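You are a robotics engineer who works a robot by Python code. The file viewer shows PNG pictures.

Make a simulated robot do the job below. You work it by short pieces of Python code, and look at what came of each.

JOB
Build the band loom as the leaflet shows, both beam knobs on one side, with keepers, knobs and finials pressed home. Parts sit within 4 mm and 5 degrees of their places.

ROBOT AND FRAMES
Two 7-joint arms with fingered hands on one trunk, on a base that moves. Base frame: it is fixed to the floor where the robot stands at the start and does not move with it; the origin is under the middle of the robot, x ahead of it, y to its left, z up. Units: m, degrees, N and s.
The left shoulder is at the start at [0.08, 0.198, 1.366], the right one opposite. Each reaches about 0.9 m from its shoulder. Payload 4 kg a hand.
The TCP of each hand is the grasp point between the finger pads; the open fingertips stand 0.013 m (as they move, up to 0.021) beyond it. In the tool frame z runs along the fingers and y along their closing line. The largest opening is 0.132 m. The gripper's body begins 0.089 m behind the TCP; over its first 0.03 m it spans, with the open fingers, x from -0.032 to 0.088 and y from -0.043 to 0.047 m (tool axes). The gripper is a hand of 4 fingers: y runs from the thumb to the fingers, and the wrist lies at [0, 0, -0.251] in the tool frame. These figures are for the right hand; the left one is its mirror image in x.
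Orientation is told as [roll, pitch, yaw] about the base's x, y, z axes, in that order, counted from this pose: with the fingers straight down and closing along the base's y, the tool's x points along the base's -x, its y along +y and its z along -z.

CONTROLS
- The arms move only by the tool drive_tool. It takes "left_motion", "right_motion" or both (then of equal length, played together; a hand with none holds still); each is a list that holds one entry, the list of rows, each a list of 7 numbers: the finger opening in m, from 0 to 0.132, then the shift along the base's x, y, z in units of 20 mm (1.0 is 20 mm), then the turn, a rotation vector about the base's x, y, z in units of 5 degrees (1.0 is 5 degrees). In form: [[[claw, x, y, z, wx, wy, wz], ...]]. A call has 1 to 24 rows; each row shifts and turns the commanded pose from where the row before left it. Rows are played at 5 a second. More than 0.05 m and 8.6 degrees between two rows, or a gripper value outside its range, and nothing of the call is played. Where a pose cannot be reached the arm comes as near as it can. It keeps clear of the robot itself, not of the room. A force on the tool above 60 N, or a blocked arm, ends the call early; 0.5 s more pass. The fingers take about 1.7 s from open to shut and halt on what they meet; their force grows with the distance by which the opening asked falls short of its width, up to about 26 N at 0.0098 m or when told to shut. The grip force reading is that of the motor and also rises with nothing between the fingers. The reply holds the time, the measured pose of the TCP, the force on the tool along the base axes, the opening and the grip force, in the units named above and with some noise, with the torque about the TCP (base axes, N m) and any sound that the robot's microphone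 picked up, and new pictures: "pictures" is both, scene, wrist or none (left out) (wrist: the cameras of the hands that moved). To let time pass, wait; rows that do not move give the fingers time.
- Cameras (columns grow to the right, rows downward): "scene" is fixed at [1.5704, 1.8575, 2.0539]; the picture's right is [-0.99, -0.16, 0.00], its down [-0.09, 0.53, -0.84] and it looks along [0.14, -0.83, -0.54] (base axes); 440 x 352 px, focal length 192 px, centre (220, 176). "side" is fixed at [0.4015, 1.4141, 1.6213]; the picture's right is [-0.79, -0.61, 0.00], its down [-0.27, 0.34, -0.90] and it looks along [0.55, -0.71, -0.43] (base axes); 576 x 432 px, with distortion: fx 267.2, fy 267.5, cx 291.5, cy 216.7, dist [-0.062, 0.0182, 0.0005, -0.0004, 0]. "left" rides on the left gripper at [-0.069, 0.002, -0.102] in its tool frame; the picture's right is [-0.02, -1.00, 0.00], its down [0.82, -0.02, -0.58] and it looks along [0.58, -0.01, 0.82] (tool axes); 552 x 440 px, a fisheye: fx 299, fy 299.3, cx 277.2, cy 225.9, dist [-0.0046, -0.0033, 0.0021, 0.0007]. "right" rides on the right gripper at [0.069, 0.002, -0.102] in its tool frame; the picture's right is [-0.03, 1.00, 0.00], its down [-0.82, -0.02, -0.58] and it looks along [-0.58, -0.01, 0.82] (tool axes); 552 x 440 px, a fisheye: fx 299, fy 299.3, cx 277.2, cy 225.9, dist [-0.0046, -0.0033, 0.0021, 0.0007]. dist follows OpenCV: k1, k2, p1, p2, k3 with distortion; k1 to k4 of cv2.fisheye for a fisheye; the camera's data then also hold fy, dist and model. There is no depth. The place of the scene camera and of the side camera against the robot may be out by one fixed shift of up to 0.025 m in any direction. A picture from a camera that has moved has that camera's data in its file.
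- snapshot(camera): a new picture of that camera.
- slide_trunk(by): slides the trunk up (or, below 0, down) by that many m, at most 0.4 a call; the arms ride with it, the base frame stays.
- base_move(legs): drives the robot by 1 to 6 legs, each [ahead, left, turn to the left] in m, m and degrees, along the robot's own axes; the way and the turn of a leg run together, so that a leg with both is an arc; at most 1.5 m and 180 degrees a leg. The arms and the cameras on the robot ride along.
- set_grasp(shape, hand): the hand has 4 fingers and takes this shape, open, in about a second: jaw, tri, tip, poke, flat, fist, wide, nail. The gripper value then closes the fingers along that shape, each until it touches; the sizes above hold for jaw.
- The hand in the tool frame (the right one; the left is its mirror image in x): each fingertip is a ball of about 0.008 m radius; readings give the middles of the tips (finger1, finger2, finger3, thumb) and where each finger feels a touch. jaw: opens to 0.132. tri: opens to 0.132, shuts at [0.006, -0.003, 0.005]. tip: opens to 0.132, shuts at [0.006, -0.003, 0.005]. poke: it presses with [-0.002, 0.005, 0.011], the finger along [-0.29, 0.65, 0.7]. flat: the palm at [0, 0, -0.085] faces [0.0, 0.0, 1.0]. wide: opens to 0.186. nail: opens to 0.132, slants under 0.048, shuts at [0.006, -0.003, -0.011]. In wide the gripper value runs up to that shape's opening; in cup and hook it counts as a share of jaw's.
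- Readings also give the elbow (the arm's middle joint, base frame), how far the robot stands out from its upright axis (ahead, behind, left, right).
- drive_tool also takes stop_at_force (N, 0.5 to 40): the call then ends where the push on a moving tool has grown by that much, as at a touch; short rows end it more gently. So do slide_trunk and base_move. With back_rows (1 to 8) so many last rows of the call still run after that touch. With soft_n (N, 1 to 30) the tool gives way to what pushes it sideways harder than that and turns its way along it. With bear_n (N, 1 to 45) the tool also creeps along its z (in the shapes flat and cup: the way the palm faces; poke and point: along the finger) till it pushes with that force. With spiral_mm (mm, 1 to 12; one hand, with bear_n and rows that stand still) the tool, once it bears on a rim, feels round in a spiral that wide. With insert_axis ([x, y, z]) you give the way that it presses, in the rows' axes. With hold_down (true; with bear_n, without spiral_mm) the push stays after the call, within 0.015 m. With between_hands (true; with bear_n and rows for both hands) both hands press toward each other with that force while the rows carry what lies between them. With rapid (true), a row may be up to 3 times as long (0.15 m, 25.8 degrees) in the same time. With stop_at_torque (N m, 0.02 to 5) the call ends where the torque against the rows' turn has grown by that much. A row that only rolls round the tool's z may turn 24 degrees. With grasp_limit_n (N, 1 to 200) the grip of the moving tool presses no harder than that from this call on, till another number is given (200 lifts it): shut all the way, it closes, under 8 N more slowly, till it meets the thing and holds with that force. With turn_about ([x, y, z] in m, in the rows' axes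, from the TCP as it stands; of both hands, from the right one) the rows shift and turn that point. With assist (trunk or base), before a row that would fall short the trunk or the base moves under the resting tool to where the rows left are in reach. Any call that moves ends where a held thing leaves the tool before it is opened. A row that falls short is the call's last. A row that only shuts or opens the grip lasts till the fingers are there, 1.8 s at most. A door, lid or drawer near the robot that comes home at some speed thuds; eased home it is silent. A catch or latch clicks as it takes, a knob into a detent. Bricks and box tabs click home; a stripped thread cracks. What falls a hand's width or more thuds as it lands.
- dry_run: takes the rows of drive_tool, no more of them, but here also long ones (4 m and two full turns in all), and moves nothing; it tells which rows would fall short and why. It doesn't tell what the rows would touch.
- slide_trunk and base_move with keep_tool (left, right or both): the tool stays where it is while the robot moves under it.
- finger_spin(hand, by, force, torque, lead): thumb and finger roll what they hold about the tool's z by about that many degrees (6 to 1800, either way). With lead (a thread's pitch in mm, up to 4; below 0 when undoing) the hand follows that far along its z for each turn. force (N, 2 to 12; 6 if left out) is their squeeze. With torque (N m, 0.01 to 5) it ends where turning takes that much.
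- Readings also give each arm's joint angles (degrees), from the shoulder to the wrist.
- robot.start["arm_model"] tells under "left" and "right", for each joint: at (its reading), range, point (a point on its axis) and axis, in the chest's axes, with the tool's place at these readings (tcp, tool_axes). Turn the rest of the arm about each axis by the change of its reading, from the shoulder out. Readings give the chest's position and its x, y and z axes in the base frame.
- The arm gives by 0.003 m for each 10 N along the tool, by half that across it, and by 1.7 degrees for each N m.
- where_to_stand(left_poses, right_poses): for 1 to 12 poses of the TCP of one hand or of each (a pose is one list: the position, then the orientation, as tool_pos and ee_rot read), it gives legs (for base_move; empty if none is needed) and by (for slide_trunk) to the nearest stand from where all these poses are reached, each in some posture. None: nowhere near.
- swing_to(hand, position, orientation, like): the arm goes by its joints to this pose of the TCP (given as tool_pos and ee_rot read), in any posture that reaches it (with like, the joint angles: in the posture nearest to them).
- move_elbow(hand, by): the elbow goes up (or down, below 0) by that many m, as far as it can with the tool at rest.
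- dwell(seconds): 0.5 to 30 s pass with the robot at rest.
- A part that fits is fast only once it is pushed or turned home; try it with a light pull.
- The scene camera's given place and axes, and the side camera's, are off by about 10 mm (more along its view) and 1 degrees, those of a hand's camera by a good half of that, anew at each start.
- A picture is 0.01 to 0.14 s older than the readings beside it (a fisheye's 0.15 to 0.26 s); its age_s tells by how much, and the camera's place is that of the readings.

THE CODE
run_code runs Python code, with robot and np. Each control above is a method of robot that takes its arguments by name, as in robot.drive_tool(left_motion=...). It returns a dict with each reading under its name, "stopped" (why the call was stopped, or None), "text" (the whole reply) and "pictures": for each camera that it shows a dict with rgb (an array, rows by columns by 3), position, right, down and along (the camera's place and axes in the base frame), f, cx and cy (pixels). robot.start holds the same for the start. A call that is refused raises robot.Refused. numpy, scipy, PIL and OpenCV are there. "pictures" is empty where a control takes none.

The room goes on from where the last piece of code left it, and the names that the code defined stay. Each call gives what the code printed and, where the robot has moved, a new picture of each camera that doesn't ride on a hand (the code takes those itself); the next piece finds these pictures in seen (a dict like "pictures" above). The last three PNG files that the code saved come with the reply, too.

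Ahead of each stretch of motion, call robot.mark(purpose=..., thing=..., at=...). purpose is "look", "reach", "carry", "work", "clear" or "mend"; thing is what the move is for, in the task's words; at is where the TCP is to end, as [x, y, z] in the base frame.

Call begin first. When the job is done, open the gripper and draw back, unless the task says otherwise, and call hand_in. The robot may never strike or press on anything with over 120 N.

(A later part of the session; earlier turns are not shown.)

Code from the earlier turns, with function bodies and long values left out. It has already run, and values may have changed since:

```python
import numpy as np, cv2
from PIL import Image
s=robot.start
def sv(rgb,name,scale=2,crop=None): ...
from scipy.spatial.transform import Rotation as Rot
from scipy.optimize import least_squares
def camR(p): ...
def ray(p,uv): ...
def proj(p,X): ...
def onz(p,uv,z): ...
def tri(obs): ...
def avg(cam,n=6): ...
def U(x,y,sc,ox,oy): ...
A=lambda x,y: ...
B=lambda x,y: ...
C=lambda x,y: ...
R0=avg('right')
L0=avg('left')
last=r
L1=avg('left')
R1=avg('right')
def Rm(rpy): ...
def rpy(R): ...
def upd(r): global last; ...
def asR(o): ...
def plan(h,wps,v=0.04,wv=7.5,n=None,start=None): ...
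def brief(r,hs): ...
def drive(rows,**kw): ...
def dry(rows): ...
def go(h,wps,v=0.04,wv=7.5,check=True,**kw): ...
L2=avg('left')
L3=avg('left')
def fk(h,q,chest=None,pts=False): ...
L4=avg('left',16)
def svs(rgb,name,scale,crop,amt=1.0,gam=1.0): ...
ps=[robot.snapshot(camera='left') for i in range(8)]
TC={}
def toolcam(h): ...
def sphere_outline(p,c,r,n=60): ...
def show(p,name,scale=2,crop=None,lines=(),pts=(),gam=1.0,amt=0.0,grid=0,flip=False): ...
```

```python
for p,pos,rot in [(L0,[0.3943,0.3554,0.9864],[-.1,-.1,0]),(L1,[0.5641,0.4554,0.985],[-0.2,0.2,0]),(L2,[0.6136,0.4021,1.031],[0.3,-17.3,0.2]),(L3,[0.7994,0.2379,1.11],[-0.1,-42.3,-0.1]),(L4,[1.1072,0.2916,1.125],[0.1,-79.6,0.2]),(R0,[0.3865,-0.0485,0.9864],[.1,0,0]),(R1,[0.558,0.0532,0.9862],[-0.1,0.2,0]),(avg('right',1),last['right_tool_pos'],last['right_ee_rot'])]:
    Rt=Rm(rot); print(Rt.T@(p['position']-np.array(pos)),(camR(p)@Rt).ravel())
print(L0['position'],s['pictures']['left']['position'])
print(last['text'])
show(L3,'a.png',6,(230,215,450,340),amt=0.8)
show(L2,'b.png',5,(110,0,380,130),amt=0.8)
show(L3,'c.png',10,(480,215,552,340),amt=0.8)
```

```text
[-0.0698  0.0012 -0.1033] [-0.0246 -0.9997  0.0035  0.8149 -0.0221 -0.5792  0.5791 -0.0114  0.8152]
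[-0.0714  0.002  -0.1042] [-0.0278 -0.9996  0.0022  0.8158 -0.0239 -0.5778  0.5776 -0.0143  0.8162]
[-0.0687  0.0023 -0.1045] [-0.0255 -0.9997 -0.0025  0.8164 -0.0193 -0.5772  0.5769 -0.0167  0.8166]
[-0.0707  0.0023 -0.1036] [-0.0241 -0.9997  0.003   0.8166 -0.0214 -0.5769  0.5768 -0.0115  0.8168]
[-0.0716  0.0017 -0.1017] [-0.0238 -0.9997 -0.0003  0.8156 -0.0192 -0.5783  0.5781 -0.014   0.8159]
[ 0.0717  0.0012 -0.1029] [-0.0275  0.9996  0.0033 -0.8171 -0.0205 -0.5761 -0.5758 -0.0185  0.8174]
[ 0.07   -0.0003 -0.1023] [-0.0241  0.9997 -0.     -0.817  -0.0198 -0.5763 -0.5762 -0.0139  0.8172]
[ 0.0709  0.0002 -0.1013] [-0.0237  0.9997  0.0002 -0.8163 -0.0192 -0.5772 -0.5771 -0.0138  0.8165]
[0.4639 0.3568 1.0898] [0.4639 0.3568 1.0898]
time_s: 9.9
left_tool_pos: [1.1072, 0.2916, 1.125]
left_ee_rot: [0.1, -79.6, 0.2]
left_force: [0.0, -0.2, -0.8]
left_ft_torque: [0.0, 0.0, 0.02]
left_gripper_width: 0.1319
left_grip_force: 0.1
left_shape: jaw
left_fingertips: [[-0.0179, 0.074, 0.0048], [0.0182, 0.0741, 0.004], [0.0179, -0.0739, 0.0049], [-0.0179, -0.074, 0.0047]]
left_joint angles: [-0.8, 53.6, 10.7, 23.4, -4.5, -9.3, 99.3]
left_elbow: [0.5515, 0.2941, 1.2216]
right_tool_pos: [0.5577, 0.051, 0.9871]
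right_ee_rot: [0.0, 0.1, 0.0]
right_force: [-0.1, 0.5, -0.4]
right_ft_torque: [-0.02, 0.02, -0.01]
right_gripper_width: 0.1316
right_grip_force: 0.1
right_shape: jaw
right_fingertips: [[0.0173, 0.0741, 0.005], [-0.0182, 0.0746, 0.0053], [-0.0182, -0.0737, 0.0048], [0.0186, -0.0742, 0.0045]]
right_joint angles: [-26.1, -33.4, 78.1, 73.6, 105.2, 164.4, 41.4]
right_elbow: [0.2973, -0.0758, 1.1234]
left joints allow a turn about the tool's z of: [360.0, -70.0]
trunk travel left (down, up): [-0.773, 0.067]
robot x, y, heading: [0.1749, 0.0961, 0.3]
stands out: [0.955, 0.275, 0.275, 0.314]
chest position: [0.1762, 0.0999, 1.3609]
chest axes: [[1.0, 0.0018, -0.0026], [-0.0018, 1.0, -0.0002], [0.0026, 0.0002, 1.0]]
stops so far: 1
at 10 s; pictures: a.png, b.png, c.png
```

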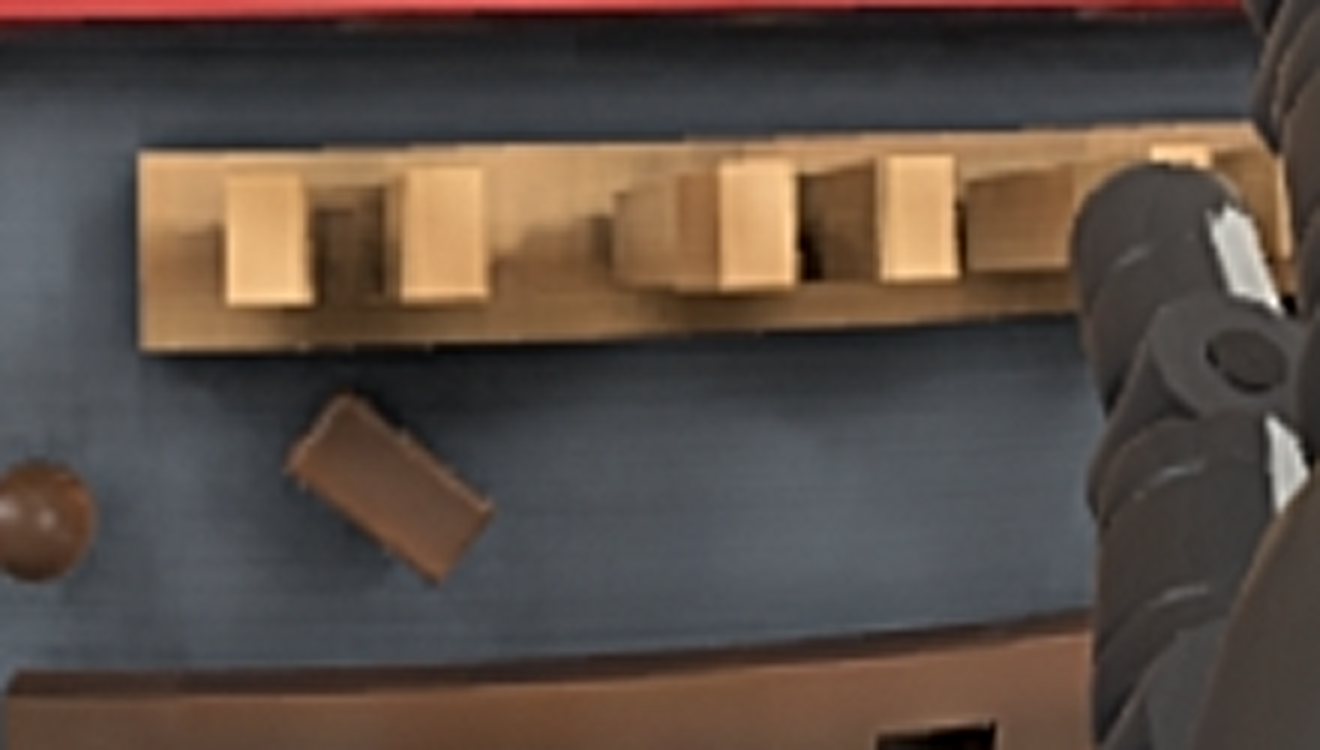

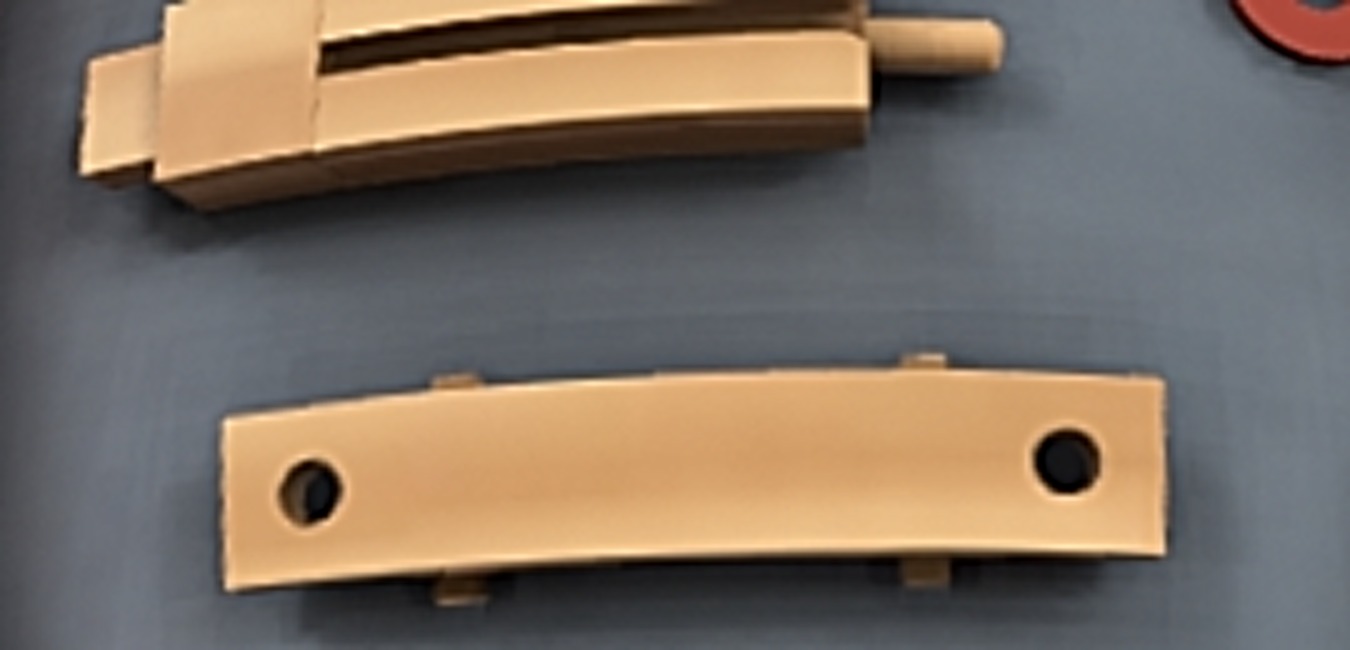

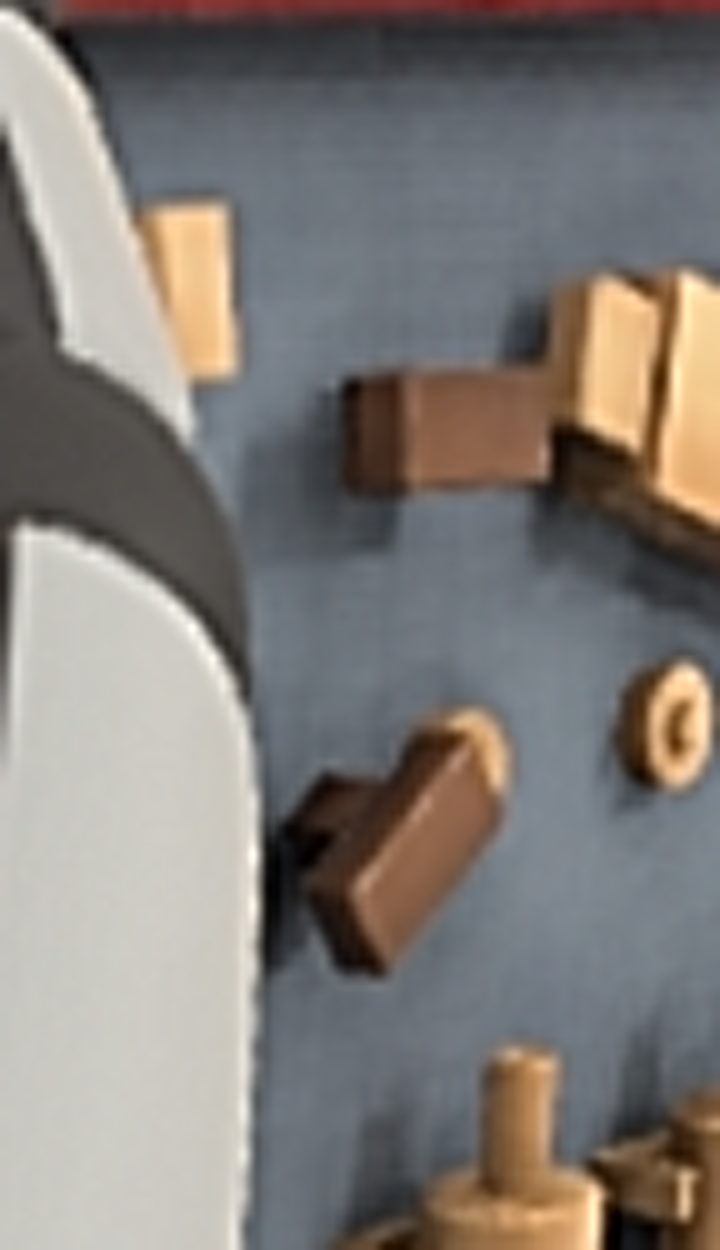

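```python
robot.mark(purpose='reach',thing='first forked post',at=[0.82,0.255,0.97])
r=robot.set_grasp(shape='tri',hand='left');upd(r);brief(r,['left']);print(r['left_fingertips'])
L5=avg('left');show(L5,'l.png');print(L5['position'],L4['position'])
```

```text
t 10.8 stopped: None
  left p [1.1075, 0.2917, 1.1248] rot [0.4, -79.6, -0.1] F [-0.3, 0.5, 0.0] T [0.0, 0.0, 0.02] w 0.1319 gf 0.1 j [-0.8, 53.7, 10.6, 23.3, -4.6, -9.3, 99.3]
  > stops so far: 1
[[-0.0179, 0.074, 0.0048], [0.0182, 0.0741, 0.004], [0.0179, -0.0739, 0.0049], [-0.0179, -0.074, 0.0047]]
[1.0204 0.2929 1.2137] [1.0201 0.2928 1.2138]
at 11 s; pictures: scene, side, l.png
```

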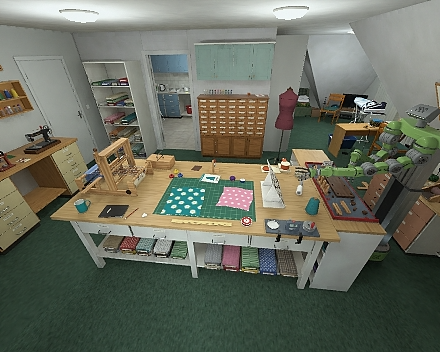

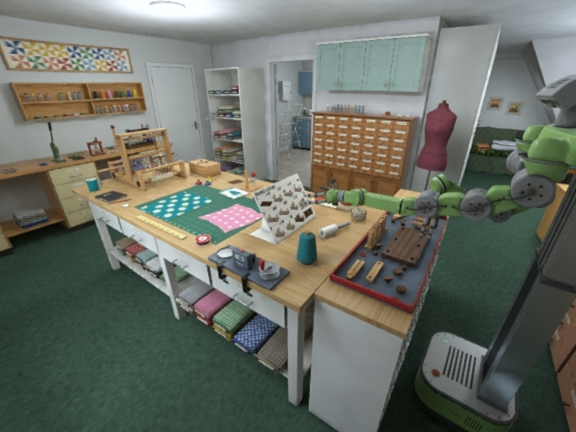

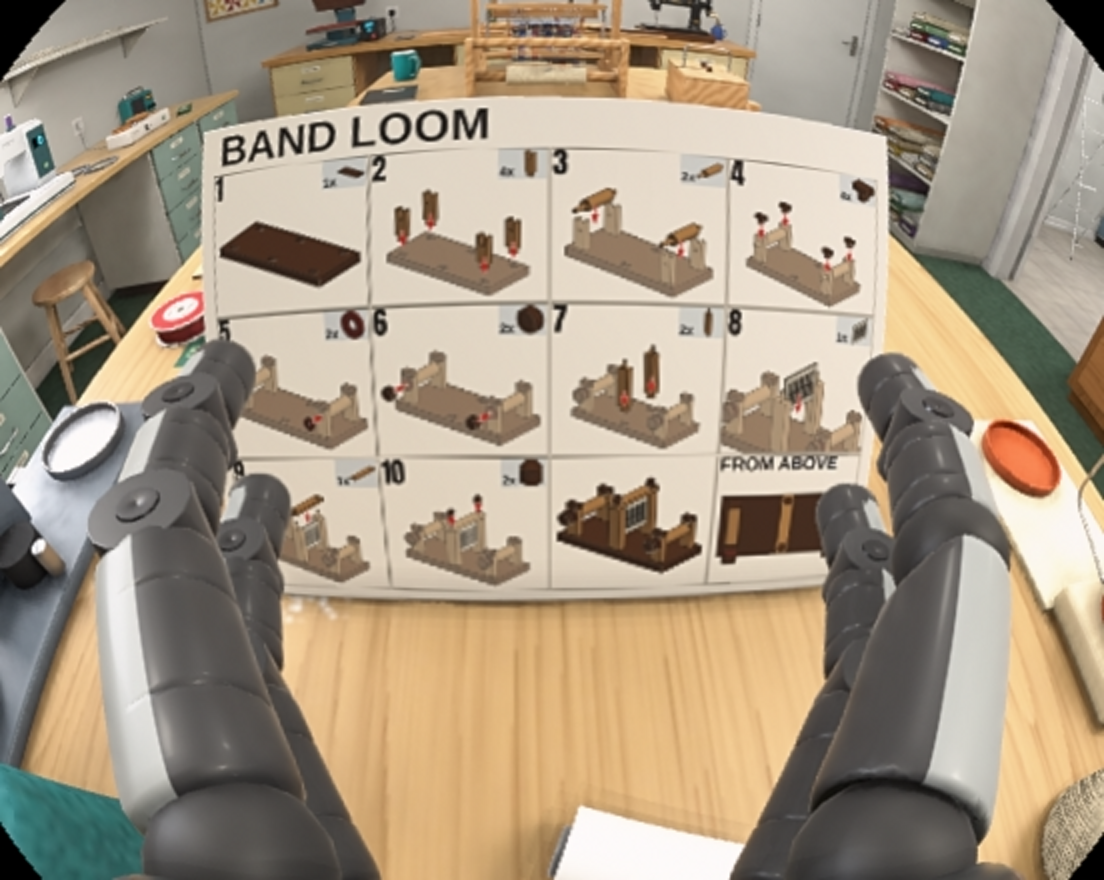

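```python
VW=[]  # views
def look(h,n=6):
    p=avg(h,n); p['hand']=h; p['tips']=np.array(last[h+'_fingertips']); p['tp']=np.array(last[h+'_tool_pos']); p['trot']=np.array(last[h+'_ee_rot']); p['i']=len(VW); VW.append(p); return p
rows=plan('left',[([0.98,0.25,1.11],[0,-50,-3],0.10),([0.855,0.215,1.065],[0,-10,-25],0.07)])
print(len(rows),dry({'left':rows}))
r=go('left',[([0.98,0.25,1.11],[0,-50,-3],0.10),([0.855,0.215,1.065],[0,-10,-25],0.07)])
print(r['left_fingertips'])
L6=look('left');show(L6,'l.png')
```

```text
13 every row is in reach
t 13.8 stopped: None
  left p [0.8534, 0.2131, 1.0659] rot [-0.3, -10.2, -25.0] F [0.7, -0.5, -0.3] T [-0.02, 0.01, -0.01] w 0.065 gf 0.0 j [-6.6, 34.2, 57.2, 15.6, 44.4, -120.2, 113.3]
  > left joints allow a turn about the tool's z of: [300.0, -60.0]
  > stops so far: 1
[[-0.0186, 0.039, 0.0049], [0.0177, 0.0394, 0.0042], [0.0186, -0.0378, 0.0051], [-0.018, -0.0418, 0.0045]]
at 14 s; pictures: scene, side, l.png
```

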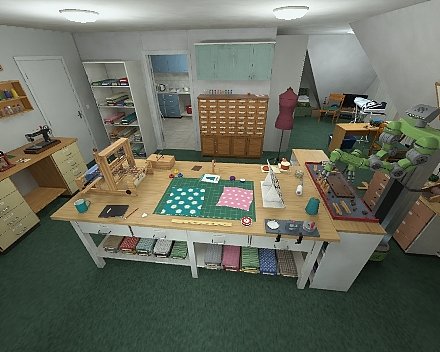

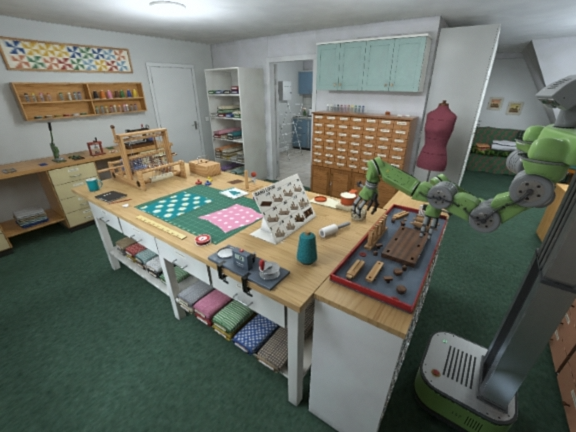

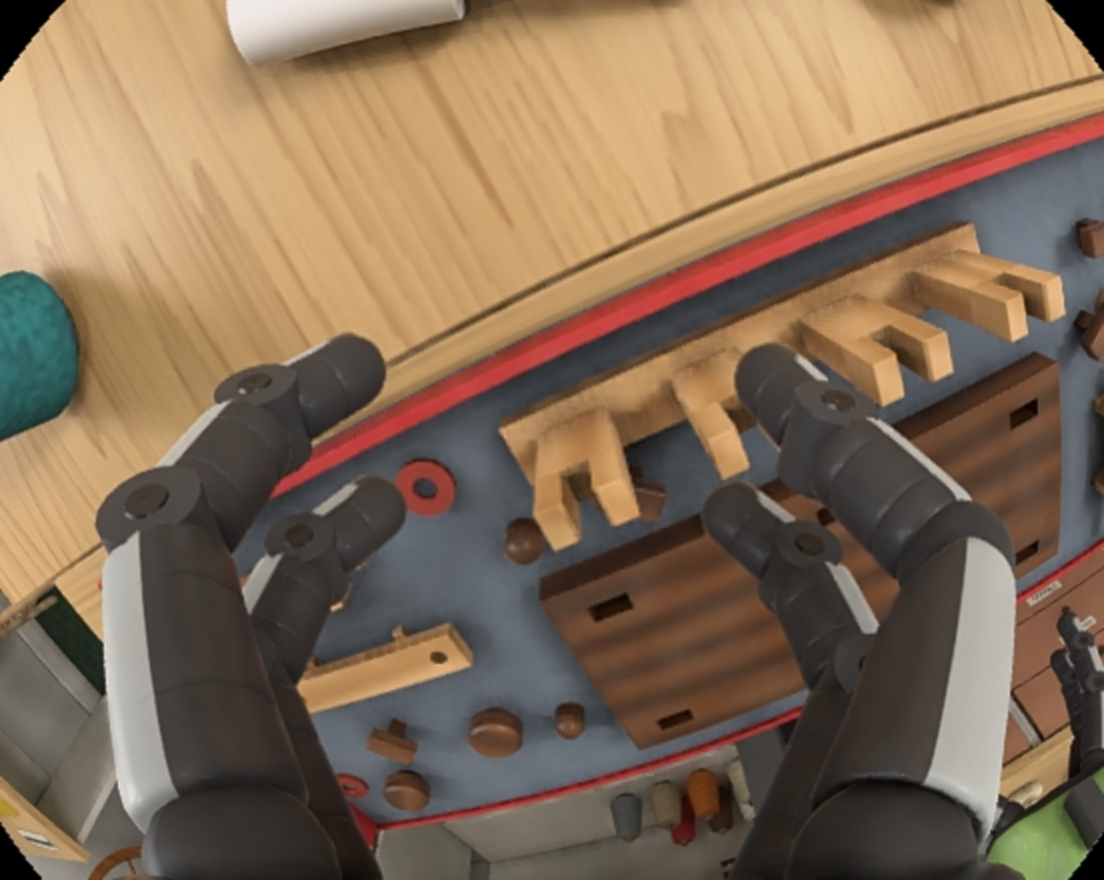

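```python
print(last['left_shape'])
show(L6,'a.png',8,(240,185,400,320),amt=0.6)
show(L6,'b.png',8,(390,100,552,230),amt=0.6)
show(L6,'c.png',8,(170,295,360,410),amt=0.6)
```

```text
tri
at 14 s; pictures: a.png, b.png, c.png
```

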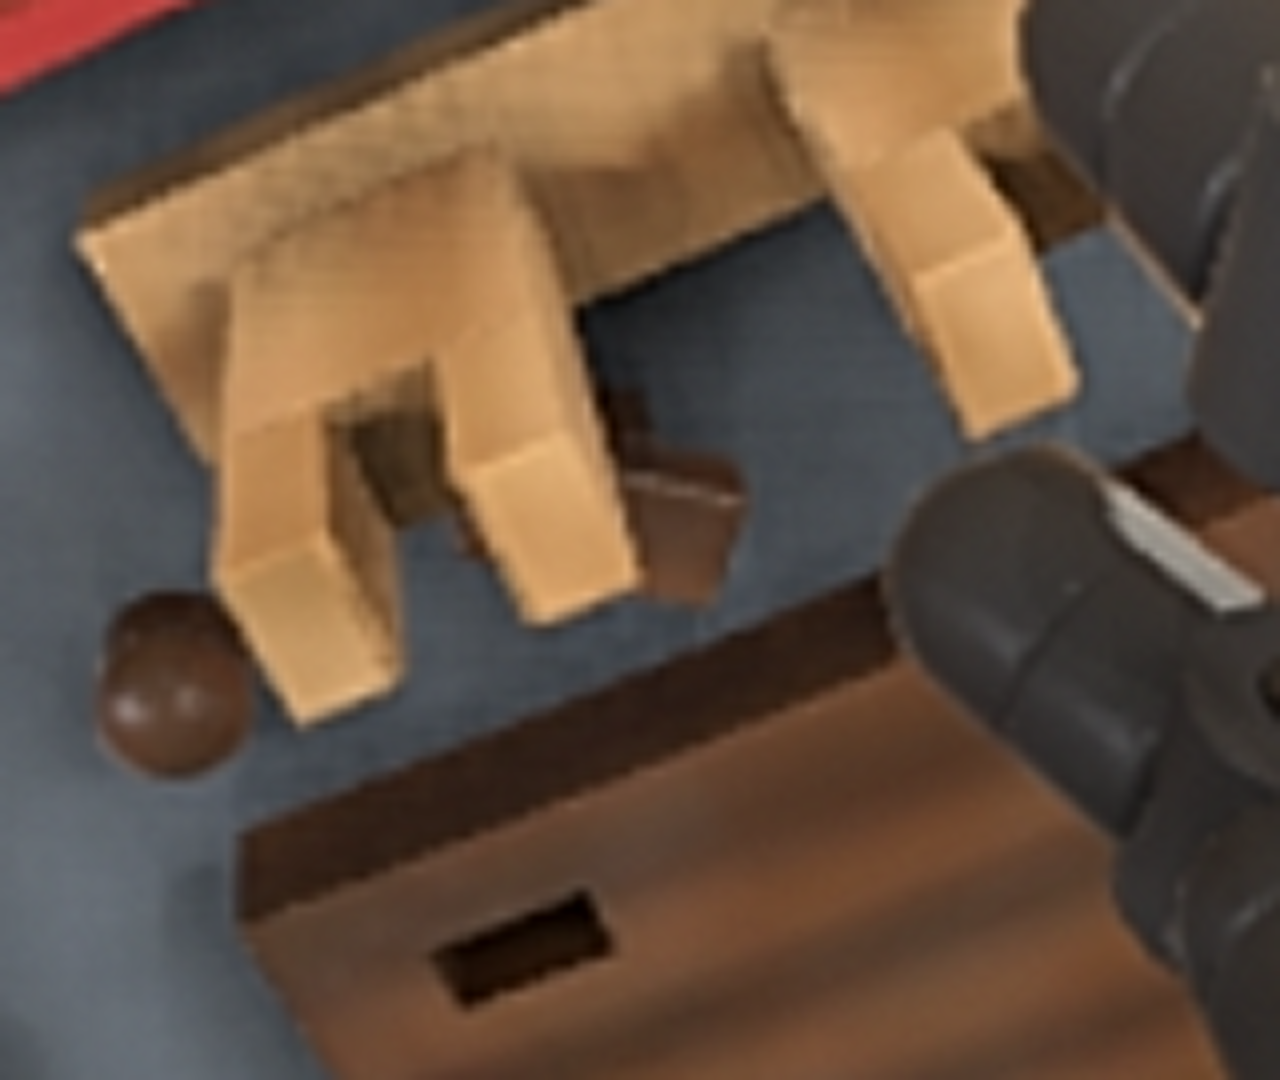

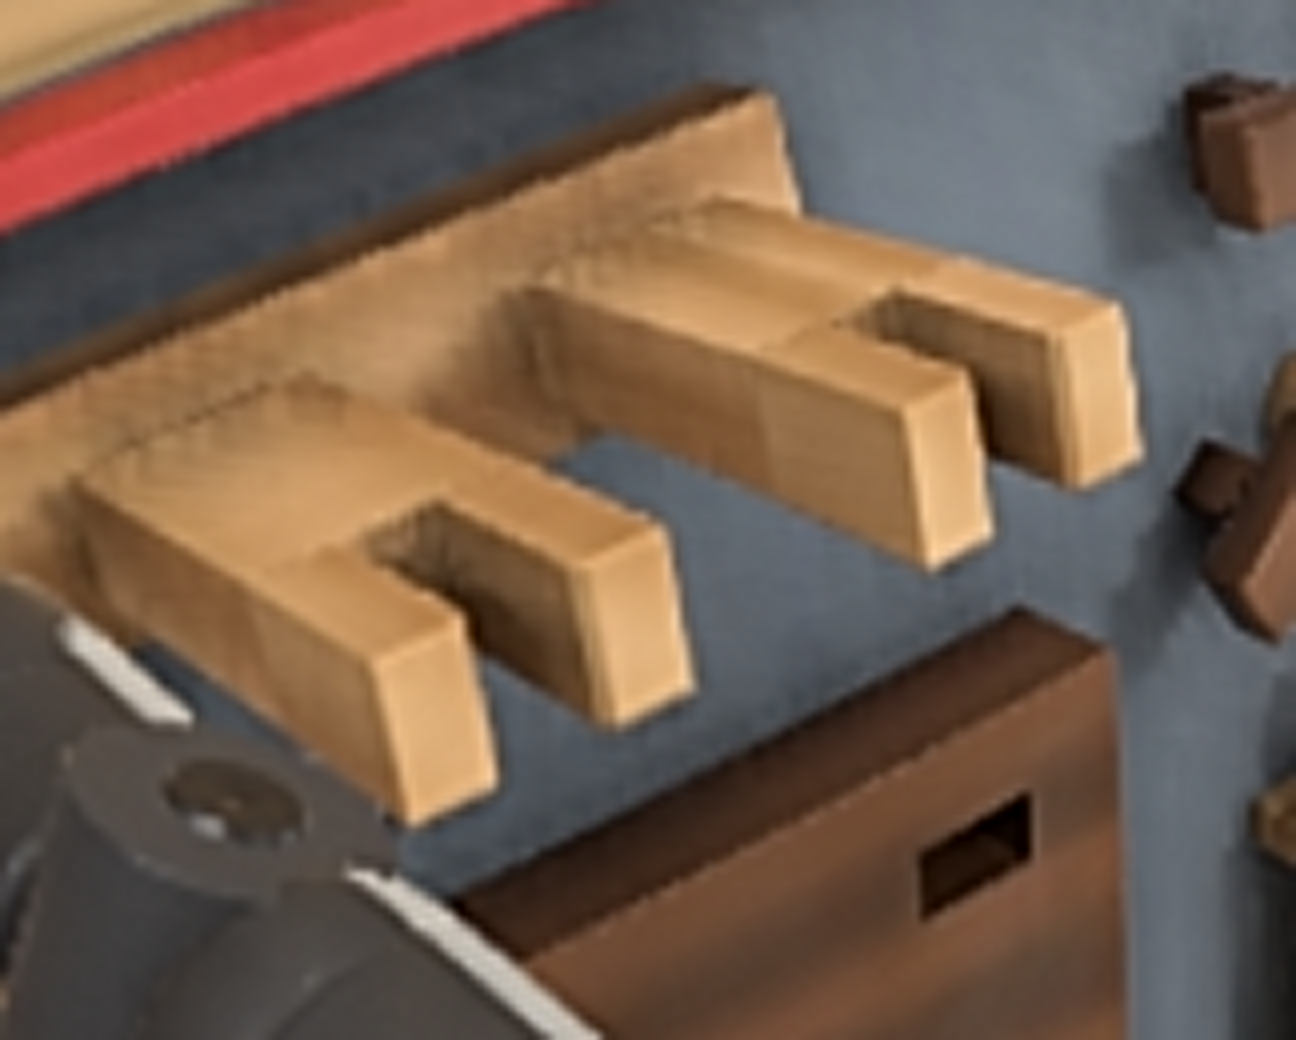

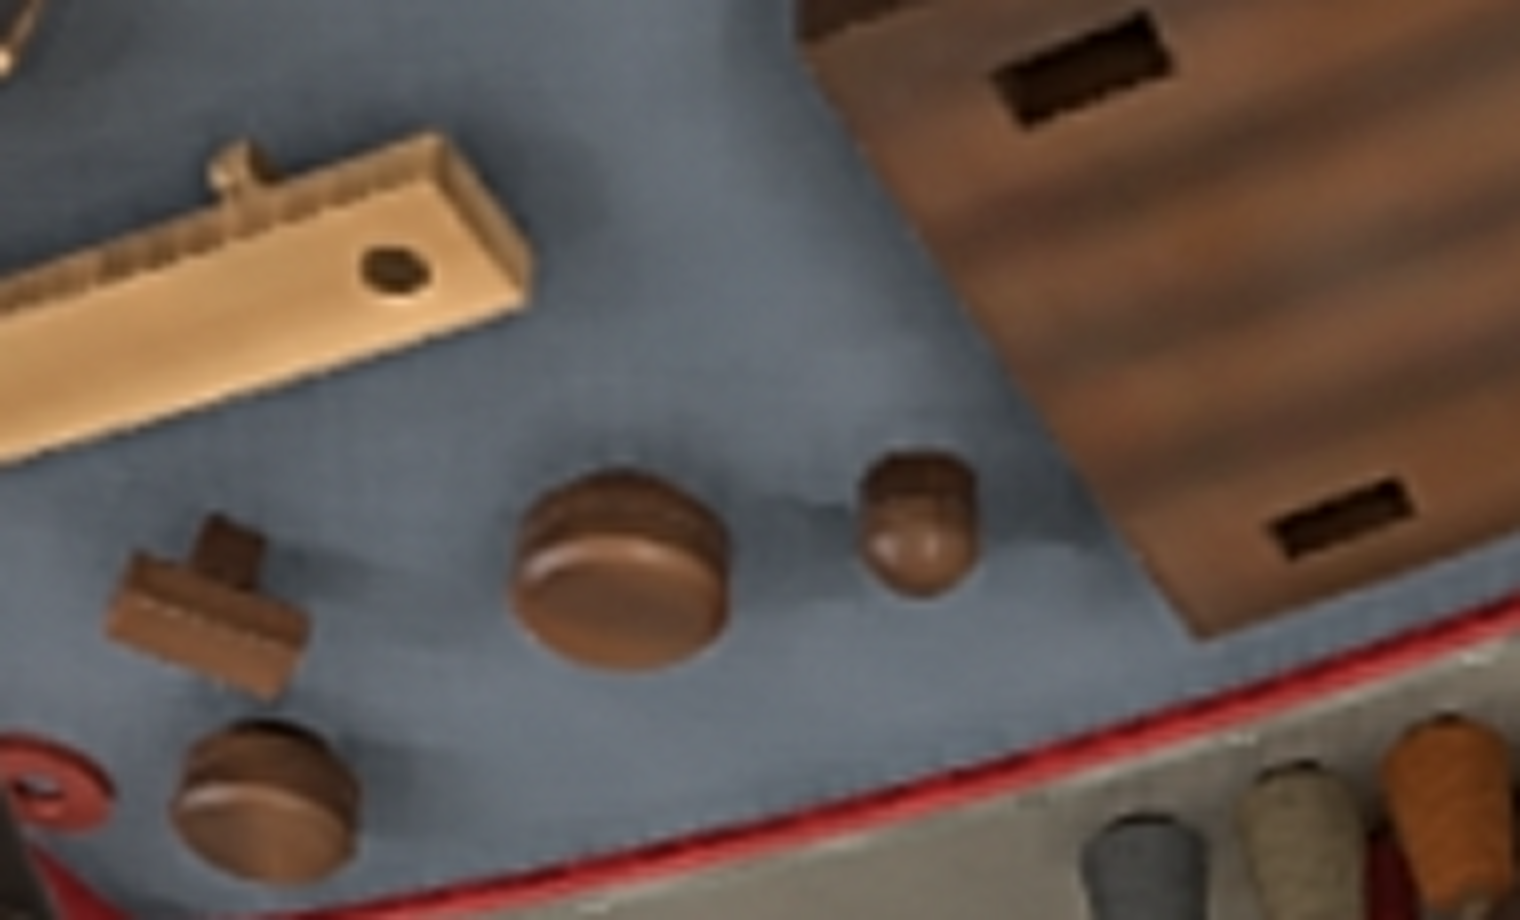

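```python
for nm,p,h in (('L0',L0,'left'),('L1',L1,'left'),('L2',L2,'left'),('L3',L3,'left'),('L4',L4,'left'),('R0',R0,'right'),('R1',R1,'right')):
    p['hand']=h; p['tips']=np.array(s[h+'_fingertips'])
CAL={'left':np.zeros(6),'right':np.zeros(6)}   # shift (camera axes), rotvec (camera axes)
def cor(p,c=None):
    c=CAL[p['hand']] if c is None else c
    q=dict(p); M=camR(p); q['position']=p['position']+c[:3]@M
    q['right'],q['down'],q['along']=Rot.from_rotvec(c[3:]).as_matrix().T@M
    return q
# nominal camera in tool frame (mean of readings)
def meanTC(lst):
    P=[];RR=[]
    for p,pos,rot in lst:
        Rt=Rm(rot);P.append(Rt.T@(p['position']-np.array(pos)));RR.append(camR(p)@Rt)
    u,_,vt=np.linalg.svd(np.mean(RR,0)); return np.mean(P,0),u@vt,np.std(P,0)
TL={'left':[(L0,[0.3943,0.3554,0.9864],[-.1,-.1,0]),(L1,[0.5641,0.4554,0.985],[-0.2,0.2,0]),(L2,[0.6136,0.4021,1.031],[0.3,-17.3,0.2]),(L3,[0.7994,0.2379,1.11],[-0.1,-42.3,-0.1]),(L4,[1.1072,0.2916,1.125],[0.1,-79.6,0.2]),(L5,[1.1075,0.2917,1.1248],[0.4,-79.6,-0.1])],
'right':[(R0,[0.3865,-0.0485,0.9864],[.1,0,0]),(R1,[0.558,0.0532,0.9862],[-0.1,0.2,0]),(avg('right',1),last['right_tool_pos'],last['right_ee_rot'])]}
def updTC():
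    for h in TL:
        m=meanTC(TL[h]+[(p,p['tp'],p['trot']) for p in VW if p['hand']==h]); TC[h]=m[:2]; print(h,m[0],m[2])
updTC()
print(Rm(L6['trot']).T@(L6['position']-L6['tp']))
def toolcam(h):
    p=dict(s['pictures'][h]); p['hand']=h; p['position']=TC[h][0]; p['right'],p['down'],p['along']=TC[h][1]; return p
D2=lambda x,y:U(x,y,2,0,0)
a6=lambda x,y:U(x,y,8,240,185); b6=lambda x,y:U(x,y,8,390,100); c6=lambda x,y:U(x,y,8,170,295); a3=lambda x,y:U(x,y,6,230,215)
OB={}
def add(name,p,uv): OB.setdefault(name,[]).append((p,np.array(uv)))
for i,(x2,x3,x6) in enumerate(zip([(882,197),(927,204),(927,232),(882,226)],[(503,689),(548,688),(548,711),(503,712)],[(428,958),(590,888),(616,948),(464,1010)])):
    add(f'FL{i}',L2,D2(*x2));add(f'FL{i}',L3,D2(*x3));add(f'FL{i}',L6,a6(*x6))
for i,(x1,x6) in enumerate(zip([(1048,328),(1082,331),(1076,360),(1039,357)],[(1265,522),(1398,476),(1418,512),(1287,562)])):
    add(f'NL{i}',L1,D2(*x1));add(f'NL{i}',L6,c6(*x6))
add('barR',L2,U(1067,461,5,110,0));add('barR',L3,D2(327,685));add('barR',L6,c6(396,271))
for i,(x1,x2) in enumerate(zip([(558,88),(511,122),(587,213),(632,181)],[(424,307),(393,334),(446,398),(476,372)])):
    add(f'KA{i}',L1,D2(*x1));add(f'KA{i}',L2,D2(*x2))
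for i,(x3,x6) in enumerate(zip([(226,176),(304,173),(313,303),(227,305),(402,168),(482,166),(488,298),(403,301)],[(218,580),(325,537),(402,680),(300,724),(460,478),(565,435),(640,582),(537,627)])):
    add(f'P1{i}',L3,a3(*x3));add(f'P1{i}',L6,a6(*x6))
add('rack',L3,a3(138,152));add('rack',L6,a6(78,238))
add('bNL',L1,D2(991,386));add('bNL',L6,c6(1200,640))
add('bFL',L2,D2(838,155));add('bFL',L6,a6(243,925));add('bFL',L3,D2(466,662))
add('ring1',L1,D2(314,318));add('ring1',L2,D2(266,468))
add('ring2',L3,D2(411,513));add('ring2',L6,D2(425,487))
tipuv=[U(245,261,8,80,155),U(402,780,8,80,155),U(871-640,823,8,395,155),U(1049-640,315,8,395,155)]
names=list(OB)
def res(x,wt=1):
    c=x[:6];o=[]
    for i,n in enumerate(names):
        for p,uv in OB[n]: o+=list(proj(cor(p,c),x[6+3*i:9+3*i])[0]-uv)
    o+=list(wt*(proj(cor(toolcam('left'),c),L3['tips'])-tipuv).ravel())
    o+=list(c[:3]/0.02)+list(c[3:]/0.03)
    return np.array(o)
x0=np.r_[np.zeros(6),np.concatenate([tri(OB[n])[0] for n in names])]
for wt in (0,1):
    so=least_squares(res,x0,args=(wt,),loss='soft_l1',x_scale=0.001)
    print(wt,so.x[:3],np.degrees(so.x[3:6]),np.sqrt(np.mean(so.fun**2)),res(so.x)[-14:-6])
CAL['left']=so.x[:6]
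for i,n in enumerate(names): print(n,so.x[6+3*i:9+3*i])
```

```text
left [-0.0704  0.0021 -0.1034] [0.0012 0.0006 0.0012]
right [ 0.0708  0.0004 -0.1022] [0.0007 0.0006 0.0006]
[-0.0689  0.0031 -0.1048]
0 [-0.0368 -0.0103  0.0109] [ 0.026   0.2076 -0.7952] 0.3442953161201995 [68.6768  8.1194 60.862  16.0463 61.6466 11.9062 68.3408 18.877 ]
1 [ 0.0019 -0.0023  0.0013] [ 0.8559 -0.8084 -0.0343] 0.8020808027318977 [ 1.4468 -0.1892  0.0346 -0.3131  0.1556 -0.9138 -0.1828  0.4391]
FL0 [0.6955 0.2652 0.9128]
FL1 [0.697  0.2403 0.9123]
FL2 [0.6844 0.2402 0.9123]
FL3 [0.6829 0.2647 0.9121]
NL0 [0.5815 0.2612 0.9122]
NL1 [0.583  0.2374 0.9117]
NL2 [0.5704 0.2364 0.9127]
NL3 [0.5687 0.2611 0.9124]
barR [0.6887 0.3686 0.9061]
KA0 [0.6375 0.4569 0.9102]
KA1 [0.6273 0.4698 0.9113]
KA2 [0.6004 0.4477 0.9112]
KA3 [0.6109 0.4351 0.9117]
P10 [0.803  0.2461 0.99  ]
P11 [0.8036 0.2353 0.9906]
P12 [0.7862 0.2344 0.9902]
P13 [0.7856 0.2456 0.99  ]
P14 [0.8045 0.2219 0.991 ]
P15 [0.8049 0.2114 0.9918]
P16 [0.7872 0.2105 0.9903]
P17 [0.7865 0.2214 0.9898]
rack [0.8129 0.264  0.9113]
bNL [0.5528 0.2823 0.9114]
bFL [0.7108 0.2867 0.9113]
ring1 [0.5588 0.5462 0.8899]
ring2 [0.7941 0.3199 0.8963]
at 14 s; pictures: none, as the robot has not moved
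```

```python
robot.mark(purpose='reach',thing='first forked post',at=[0.795,0.2285,0.972])
r=go('left',[([0.795,0.2285,1.025],[0,0,-87.5],0.055)])
print(r['left_fingertips'])
L7=look('left');show(L7,'l.png')
```

```text
t 16.5 stopped: None
  left p [0.7949, 0.2291, 1.024] rot [0.0, -0.1, -87.4] F [0.1, 0.0, -0.2] T [-0.01, -0.01, 0.06] w 0.0549 gf 0.1 j [-7.3, 25.5, 58.2, 23.4, 51.0, -136.1, 61.0]
  > left joints allow a turn about the tool's z of: [250.0, -120.0]
  > stops so far: 1
[[-0.0177, 0.0345, 0.0047], [0.0178, 0.0349, 0.0055], [0.0176, -0.0349, 0.0045], [-0.0185, -0.0362, 0.0048]]
at 16 s; pictures: scene, side, l.png
```

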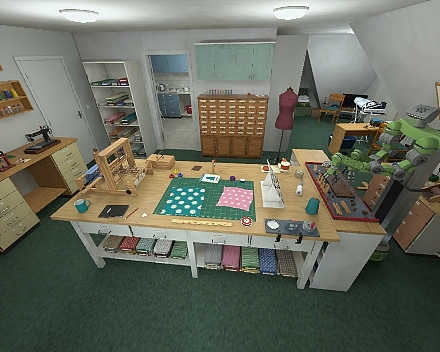

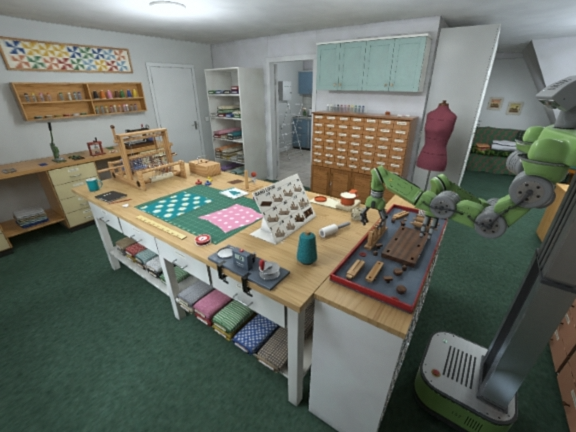

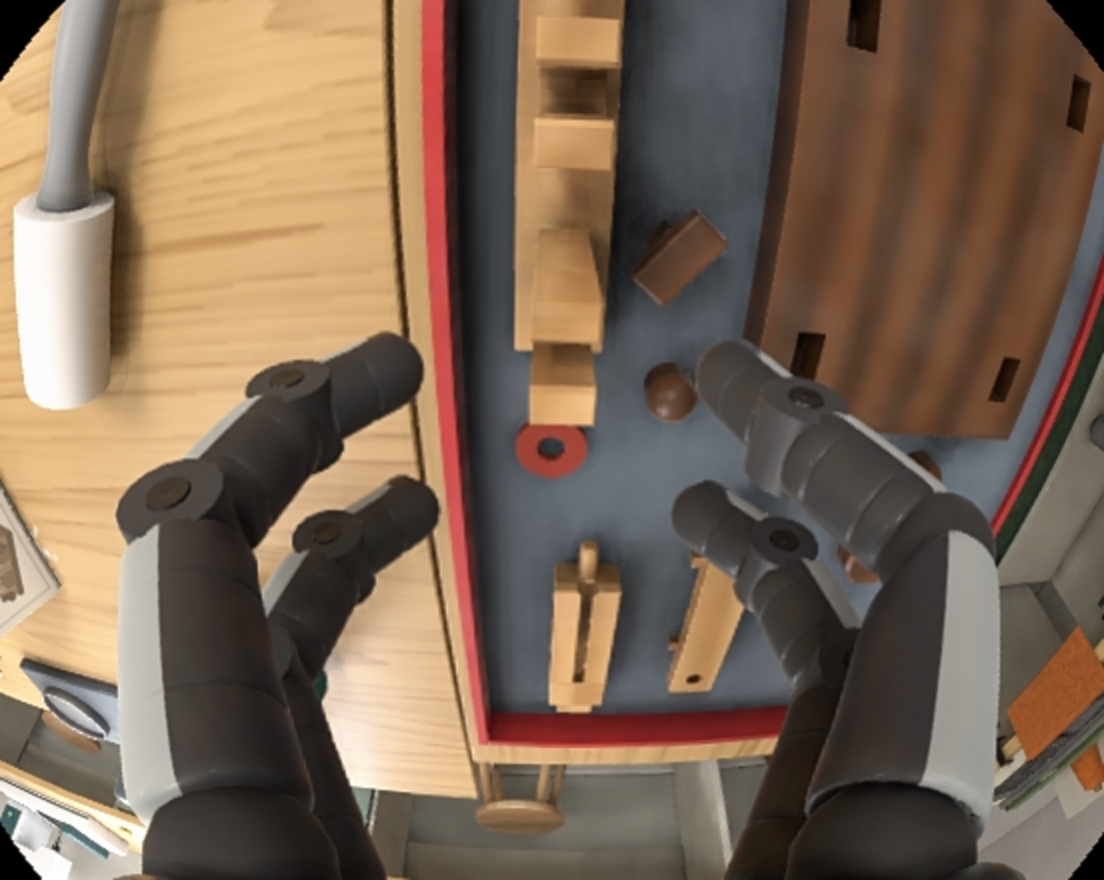

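```python
from scipy.ndimage import map_coordinates, gaussian_filter
def prep(p):
    if 'sm' not in p: p['sm']=np.stack([gaussian_filter(p['rgb'][...,k].astype(float),0.5) for k in range(3)],-1)
    return p['sm']
def findedge(p,uv,nrm,w,thr=3.0):
    im=prep(p); ts=np.arange(-w-1,w+1.01,0.25)
    tg=np.c_[-nrm[:,1],nrm[:,0]]
    prof=0
    for o in(-0.7,0,0.7):
        Q=uv[:,None,:]+ts[None,:,None]*nrm[:,None,:]+o*tg[:,None,:]
        prof=prof+np.stack([map_coordinates(im[...,k],[Q[...,1],Q[...,0]],order=1,mode='nearest') for k in range(3)],-1)/3
    g=np.linalg.norm(prof[:,4:]-prof[:,:-4],axis=2); tt=ts[2:-2]
    gw=g*np.exp(-0.5*(tt/(w*1.2))**2)
    i=gw.argmax(1); ok=(i>1)&(i<len(tt)-2); out=np.zeros(len(uv)); mag=g[np.arange(len(uv)),i]
    for k in np.where(ok)[0]:
        j=i[k]
        while j+1<len(tt) and g[k,j+1]>g[k,j]: j+=1
        while j>0 and g[k,j-1]>g[k,j]: j-=1
        if j<2 or j>len(tt)-3: ok[k]=False; continue
        lo=max(j-6,0);hi=min(j+7,len(tt)); ww=np.clip(g[k,lo:hi]-0.6*g[k,j],0,None); out[k]=(ww*tt[lo:hi]).sum()/ww.sum()
    H,W=im.shape[:2]
    ok&=(mag>thr)&(uv[:,0]>3)&(uv[:,0]<W-4)&(uv[:,1]>3)&(uv[:,1]<H-4)
    return uv+out[:,None]*nrm,ok
def seg(a,b,n=8,m=0.15):
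    t=np.linspace(m,1-m,n)[:,None]; return np.array(a)*(1-t)+np.array(b)*t
def poly(C,n=6,m=0.2,which=None):
    return [seg(C[i],C[(i+1)%len(C)],n,m) for i in (which if which is not None else range(len(C)))]
def Rz(a): return Rot.from_euler('z',a,degrees=True).as_matrix()
def rect(c,yaw,lx,ly):
    """corners: (+,+),(+,-),(-,-),(-,+); edges 0:+x 1:-y 2:-x 3:+y"""
    return np.array(c)+np.array([[lx,ly,0],[lx,-ly,0],[-lx,-ly,0],[-lx,ly,0]])/2@Rz(yaw).T
def circ(c,r,ax=(0,0,1),a0=0,a1=360,n=24):
    ax=np.array(ax,float);ax/=np.linalg.norm(ax)
    e1=np.array([1.,0,0]) if abs(ax[0])<0.8 else np.array([0,1.,0]); e1=e1-ax*(e1@ax); e1/=np.linalg.norm(e1); e2=np.cross(ax,e1)
    t=np.radians(np.linspace(a0,a1,n)); return np.array(c)+r*(np.outer(np.cos(t),e1)+np.outer(np.sin(t),e2))
def efit(model,x0,ws=(4,2.5,1.5,1.5),prior=None,xs=0.001,thr=3.0,verbose=True):
    """model(x)-> list of (picture, uv polyline)"""
    x=np.array(x0,float)
    for w in ws:
        cur=model(x); T=[]
        for p,uv in cur:
            t=np.gradient(uv,axis=0); t/=np.linalg.norm(t,axis=1)[:,None]+1e-12; n=np.c_[-t[:,1],t[:,0]]
            q,ok=findedge(p,uv,n,w,thr)
            if 'mask' in p:
                ok&=~p['mask'][np.clip(uv[:,1].round().astype(int),0,439),np.clip(uv[:,0].round().astype(int),0,551)]
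            T.append((q,n,ok))
        def f(x):
            o=[((uv-q)*n).sum(1)[ok] for (p,uv),(q,n,ok) in zip(model(x),T)]
            if prior: o.append(np.atleast_1d(prior(x)))
            return np.concatenate(o)
        so=least_squares(f,x,loss='cauchy' if w<2 else 'soft_l1',f_scale=0.5,x_scale=xs,max_nfev=25,diff_step=None); x=so.x
    sd=np.sqrt(np.diag(np.linalg.pinv(so.jac.T@so.jac)))*0.5
    if verbose: print('n',len(so.fun),'of',sum(len(t[2]) for t in T),'med res',np.median(np.abs(so.fun)).round(2),'rms',np.sqrt(np.mean(so.fun**2)).round(2))
    efit.sd=sd; efit.per=[(p,np.abs(((uv-q)*n).sum(1)[ok])) for (p,uv),(q,n,ok) in zip(model(x),T)]
    return x
def lines_of(cur,p): return [uv for q,uv in cur if q is p]
# extend the point solution with L7
for i,uv in zip((0,1,2,3),[(789,377),(798,333),(825,334),(815,379)]):
    if i in(1,2): add(f'FL{i}',L7,D2(*uv))
for i,uv in enumerate([(989,400),(1004,359),(1020,358),(1006,401)]): add(f'NL{i}',L7,D2(*uv))
add('bNL',L7,D2(1008,439));add('ring2',L7,D2(551,448));add('rack',L7,D2(515,351))
add('P10',L7,D2(529,424));add('P13',L7,D2(594,426));add('P14',L7,D2(532,341));add('P17',L7,D2(602,343))
x0=np.r_[np.zeros(6),np.concatenate([tri(OB[n])[0] for n in names])]
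for wt in (0,1):
    so=least_squares(res,x0,args=(wt,),loss='soft_l1',x_scale=0.001)
    print(wt,so.x[:3],np.degrees(so.x[3:6]),np.sqrt(np.mean(so.fun**2)),res(so.x)[-14:-6])
CAL['left']=so.x[:6]
PT={n:so.x[6+3*i:9+3*i] for i,n in enumerate(names)}
for n in names: print(n,PT[n],[np.round(proj(cor(p),PT[n])[0]-uv,1).tolist() for p,uv in OB[n]])
```

```text
0 [ 0.0019  0.0014 -0.0012] [ 1.2774 -0.7904 -0.2073] 0.7222455014768318 [ 4.8007 -6.0106  1.994  -6.2551 -2.0813 -6.0026 -3.4595 -4.5417]
1 [ 0.0009 -0.0024  0.0014] [ 0.6571 -0.5067  0.1396] 0.8418293996564866 [ 1.3864 -0.3781  0.1104 -0.3824  0.3195 -2.0336 -0.0012 -0.501 ]
FL0 [0.6947 0.2649 0.9137] [[0.1, -0.5], [-0.7, 3.4], [0.3, -1.0]]
FL1 [0.697  0.2406 0.9141] [[0.1, -1.7], [-0.7, 2.6], [-0.5, -0.6], [0.8, -0.7]]
FL2 [0.6844 0.2402 0.9136] [[-0.2, -2.0], [-0.4, 1.7], [0.3, -0.7], [0.6, -0.2]]
FL3 [0.682  0.2644 0.9131] [[-0.1, -0.7], [-0.2, 2.5], [0.3, -0.5]]
NL0 [0.5808 0.2609 0.9135] [[0.2, 0.7], [-0.1, -0.5], [-0.6, 0.1]]
NL1 [0.5822 0.2376 0.9138] [[0.4, 1.2], [-0.8, -0.5], [-0.6, -0.2]]
NL2 [0.5698 0.2358 0.9138] [[-0.1, -0.1], [0.3, -0.4], [0.1, 0.3]]
NL3 [0.5678 0.2603 0.9134] [[0.1, 0.4], [0.3, -0.6], [-0.5, 0.3]]
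barR [0.688  0.3681 0.9066] [[-0.1, -0.5], [-0.1, 2.4], [0.1, -0.6]]
KA0 [0.6369 0.4568 0.9083] [[0.1, 0.8], [-0.2, -1.7]]
KA1 [0.6266 0.4699 0.9091] [[0.1, 0.9], [-0.2, -2.5]]
KA2 [0.5996 0.4475 0.9099] [[-0.0, 0.9], [0.0, -2.0]]
KA3 [0.6102 0.4348 0.9105] [[-0.0, 0.7], [-0.0, -1.4]]
P10 [0.802  0.2461 0.9892] [[0.4, 0.8], [-0.2, -0.2], [-0.3, 0.2]]
P11 [0.803  0.2352 0.9908] [[0.7, 0.2], [-0.6, 0.0]]
P12 [0.7856 0.2344 0.9905] [[-0.1, -0.0], [0.1, -0.0]]
P13 [0.7843 0.2456 0.989 ] [[0.4, 1.0], [-0.2, -0.2], [-0.3, 0.2]]
P14 [0.8024 0.2218 0.9883] [[0.6, 2.2], [-0.2, -0.3], [-0.4, 0.2]]
P15 [0.8042 0.2114 0.9919] [[0.4, 0.1], [-0.4, 0.0]]
P16 [0.7865 0.2105 0.9906] [[0.1, 0.1], [-0.1, 0.0]]
P17 [0.7846 0.2213 0.988 ] [[0.8, 1.7], [-0.3, -0.3], [-0.4, 0.3]]
rack [0.8108 0.2638 0.9069] [[1.0, 1.9], [-0.3, -0.7], [-0.2, 0.7]]
bNL [0.5523 0.2821 0.9127] [[0.1, 0.3], [-0.2, -0.4], [-0.1, 0.1]]
bFL [0.7099 0.2863 0.912 ] [[0.1, -0.5], [0.7, -1.3], [-1.6, 2.3]]
ring1 [0.5574 0.5467 0.8875] [[-0.2, 0.4], [0.3, -0.6]]
ring2 [0.7929 0.3196 0.8936] [[0.9, 0.9], [-0.3, -0.9], [0.0, 0.8]]
at 16 s; pictures: none, as the robot has not moved
```

```python
def shift(a,b,box):
    f=lambda p:cv2.cvtColor(p['rgb'],cv2.COLOR_RGB2GRAY)[box[1]:box[3],box[0]:box[2]].astype(np.float32)
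    M=np.eye(2,3,dtype=np.float32); cv2.findTransformECC(f(a),f(b),M,cv2.MOTION_TRANSLATION); return M[:,2]
r=robot.snapshot(camera='left');print(r['taken'])
n=r['pictures']['left'];print(n['age_s'],n['position'],L7['position'],n['along'],L7['along'],shift(L7,n,(230,10,520,160)))
import time
for i in range(3):
    time.sleep(0.5); n=robot.snapshot(camera='left')['pictures']['left'];print(n['age_s'],n['position'].tolist(),shift(L7,n,(230,10,520,160)))
print(shift(L4,L5,(120,60,420,160)),proj(L5,[1.3,0.29,1.05])-proj(L4,[1.3,0.29,1.05]))
```

```text
0.186 [0.7999 0.1607 1.1296] [0.7999 0.1607 1.1296] [-0.0382  0.5774 -0.8156] [-0.0382  0.5774 -0.8156] [0.002  0.0036]
0.186 [0.7999, 0.1607, 1.1296] [0.0003 0.0073]
0.186 [0.7999, 0.1607, 1.1296] [-0.0009 -0.0045]
0.186 [0.7999, 0.1607, 1.1296] [0.0036 0.0034]
[ 0.6724 -0.0025] [[0.1968 0.0619]]
at 16 s; pictures: none, as the robot has not moved
```

```python
r=robot.dwell(seconds=0.5);upd(r);brief(r,['left'])
L8=look('left');print(L8['age_s'],L8['position'],L7['position'],L8['along'],L7['along'],shift(L7,L8,(230,10,520,160)),proj(L8,[.72,.2,.91])-proj(L7,[.72,.2,.91]))
print(r['left_fingertips'])
```

```text
t 17.0 stopped: None
  left p [0.7947, 0.2297, 1.0269] rot [0.2, 0.0, -87.5] F [0.0, -0.2, -0.2] T [0.02, -0.01, -0.02] w 0.0549 gf 0.1 j [-7.2, 25.5, 58.3, 23.4, 51.1, -136.1, 60.9]
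  > left_mean force: [0.09, 0.02, 0.29]
  > right_mean force: [-0.29, -0.2, 0.11]
  > stops so far: 1
0.197 [0.7995 0.1609 1.1294] [0.7999 0.1607 1.1296] [-0.0385  0.5763 -0.8163] [-0.0382  0.5774 -0.8156] [ 0.0455 -2.0166] [[-0.6746 -0.0499]]
[[-0.0177, 0.0345, 0.0047], [0.0178, 0.0349, 0.0055], [0.0176, -0.0349, 0.0045], [-0.0185, -0.0362, 0.0048]]
at 17 s; pictures: scene, side
```

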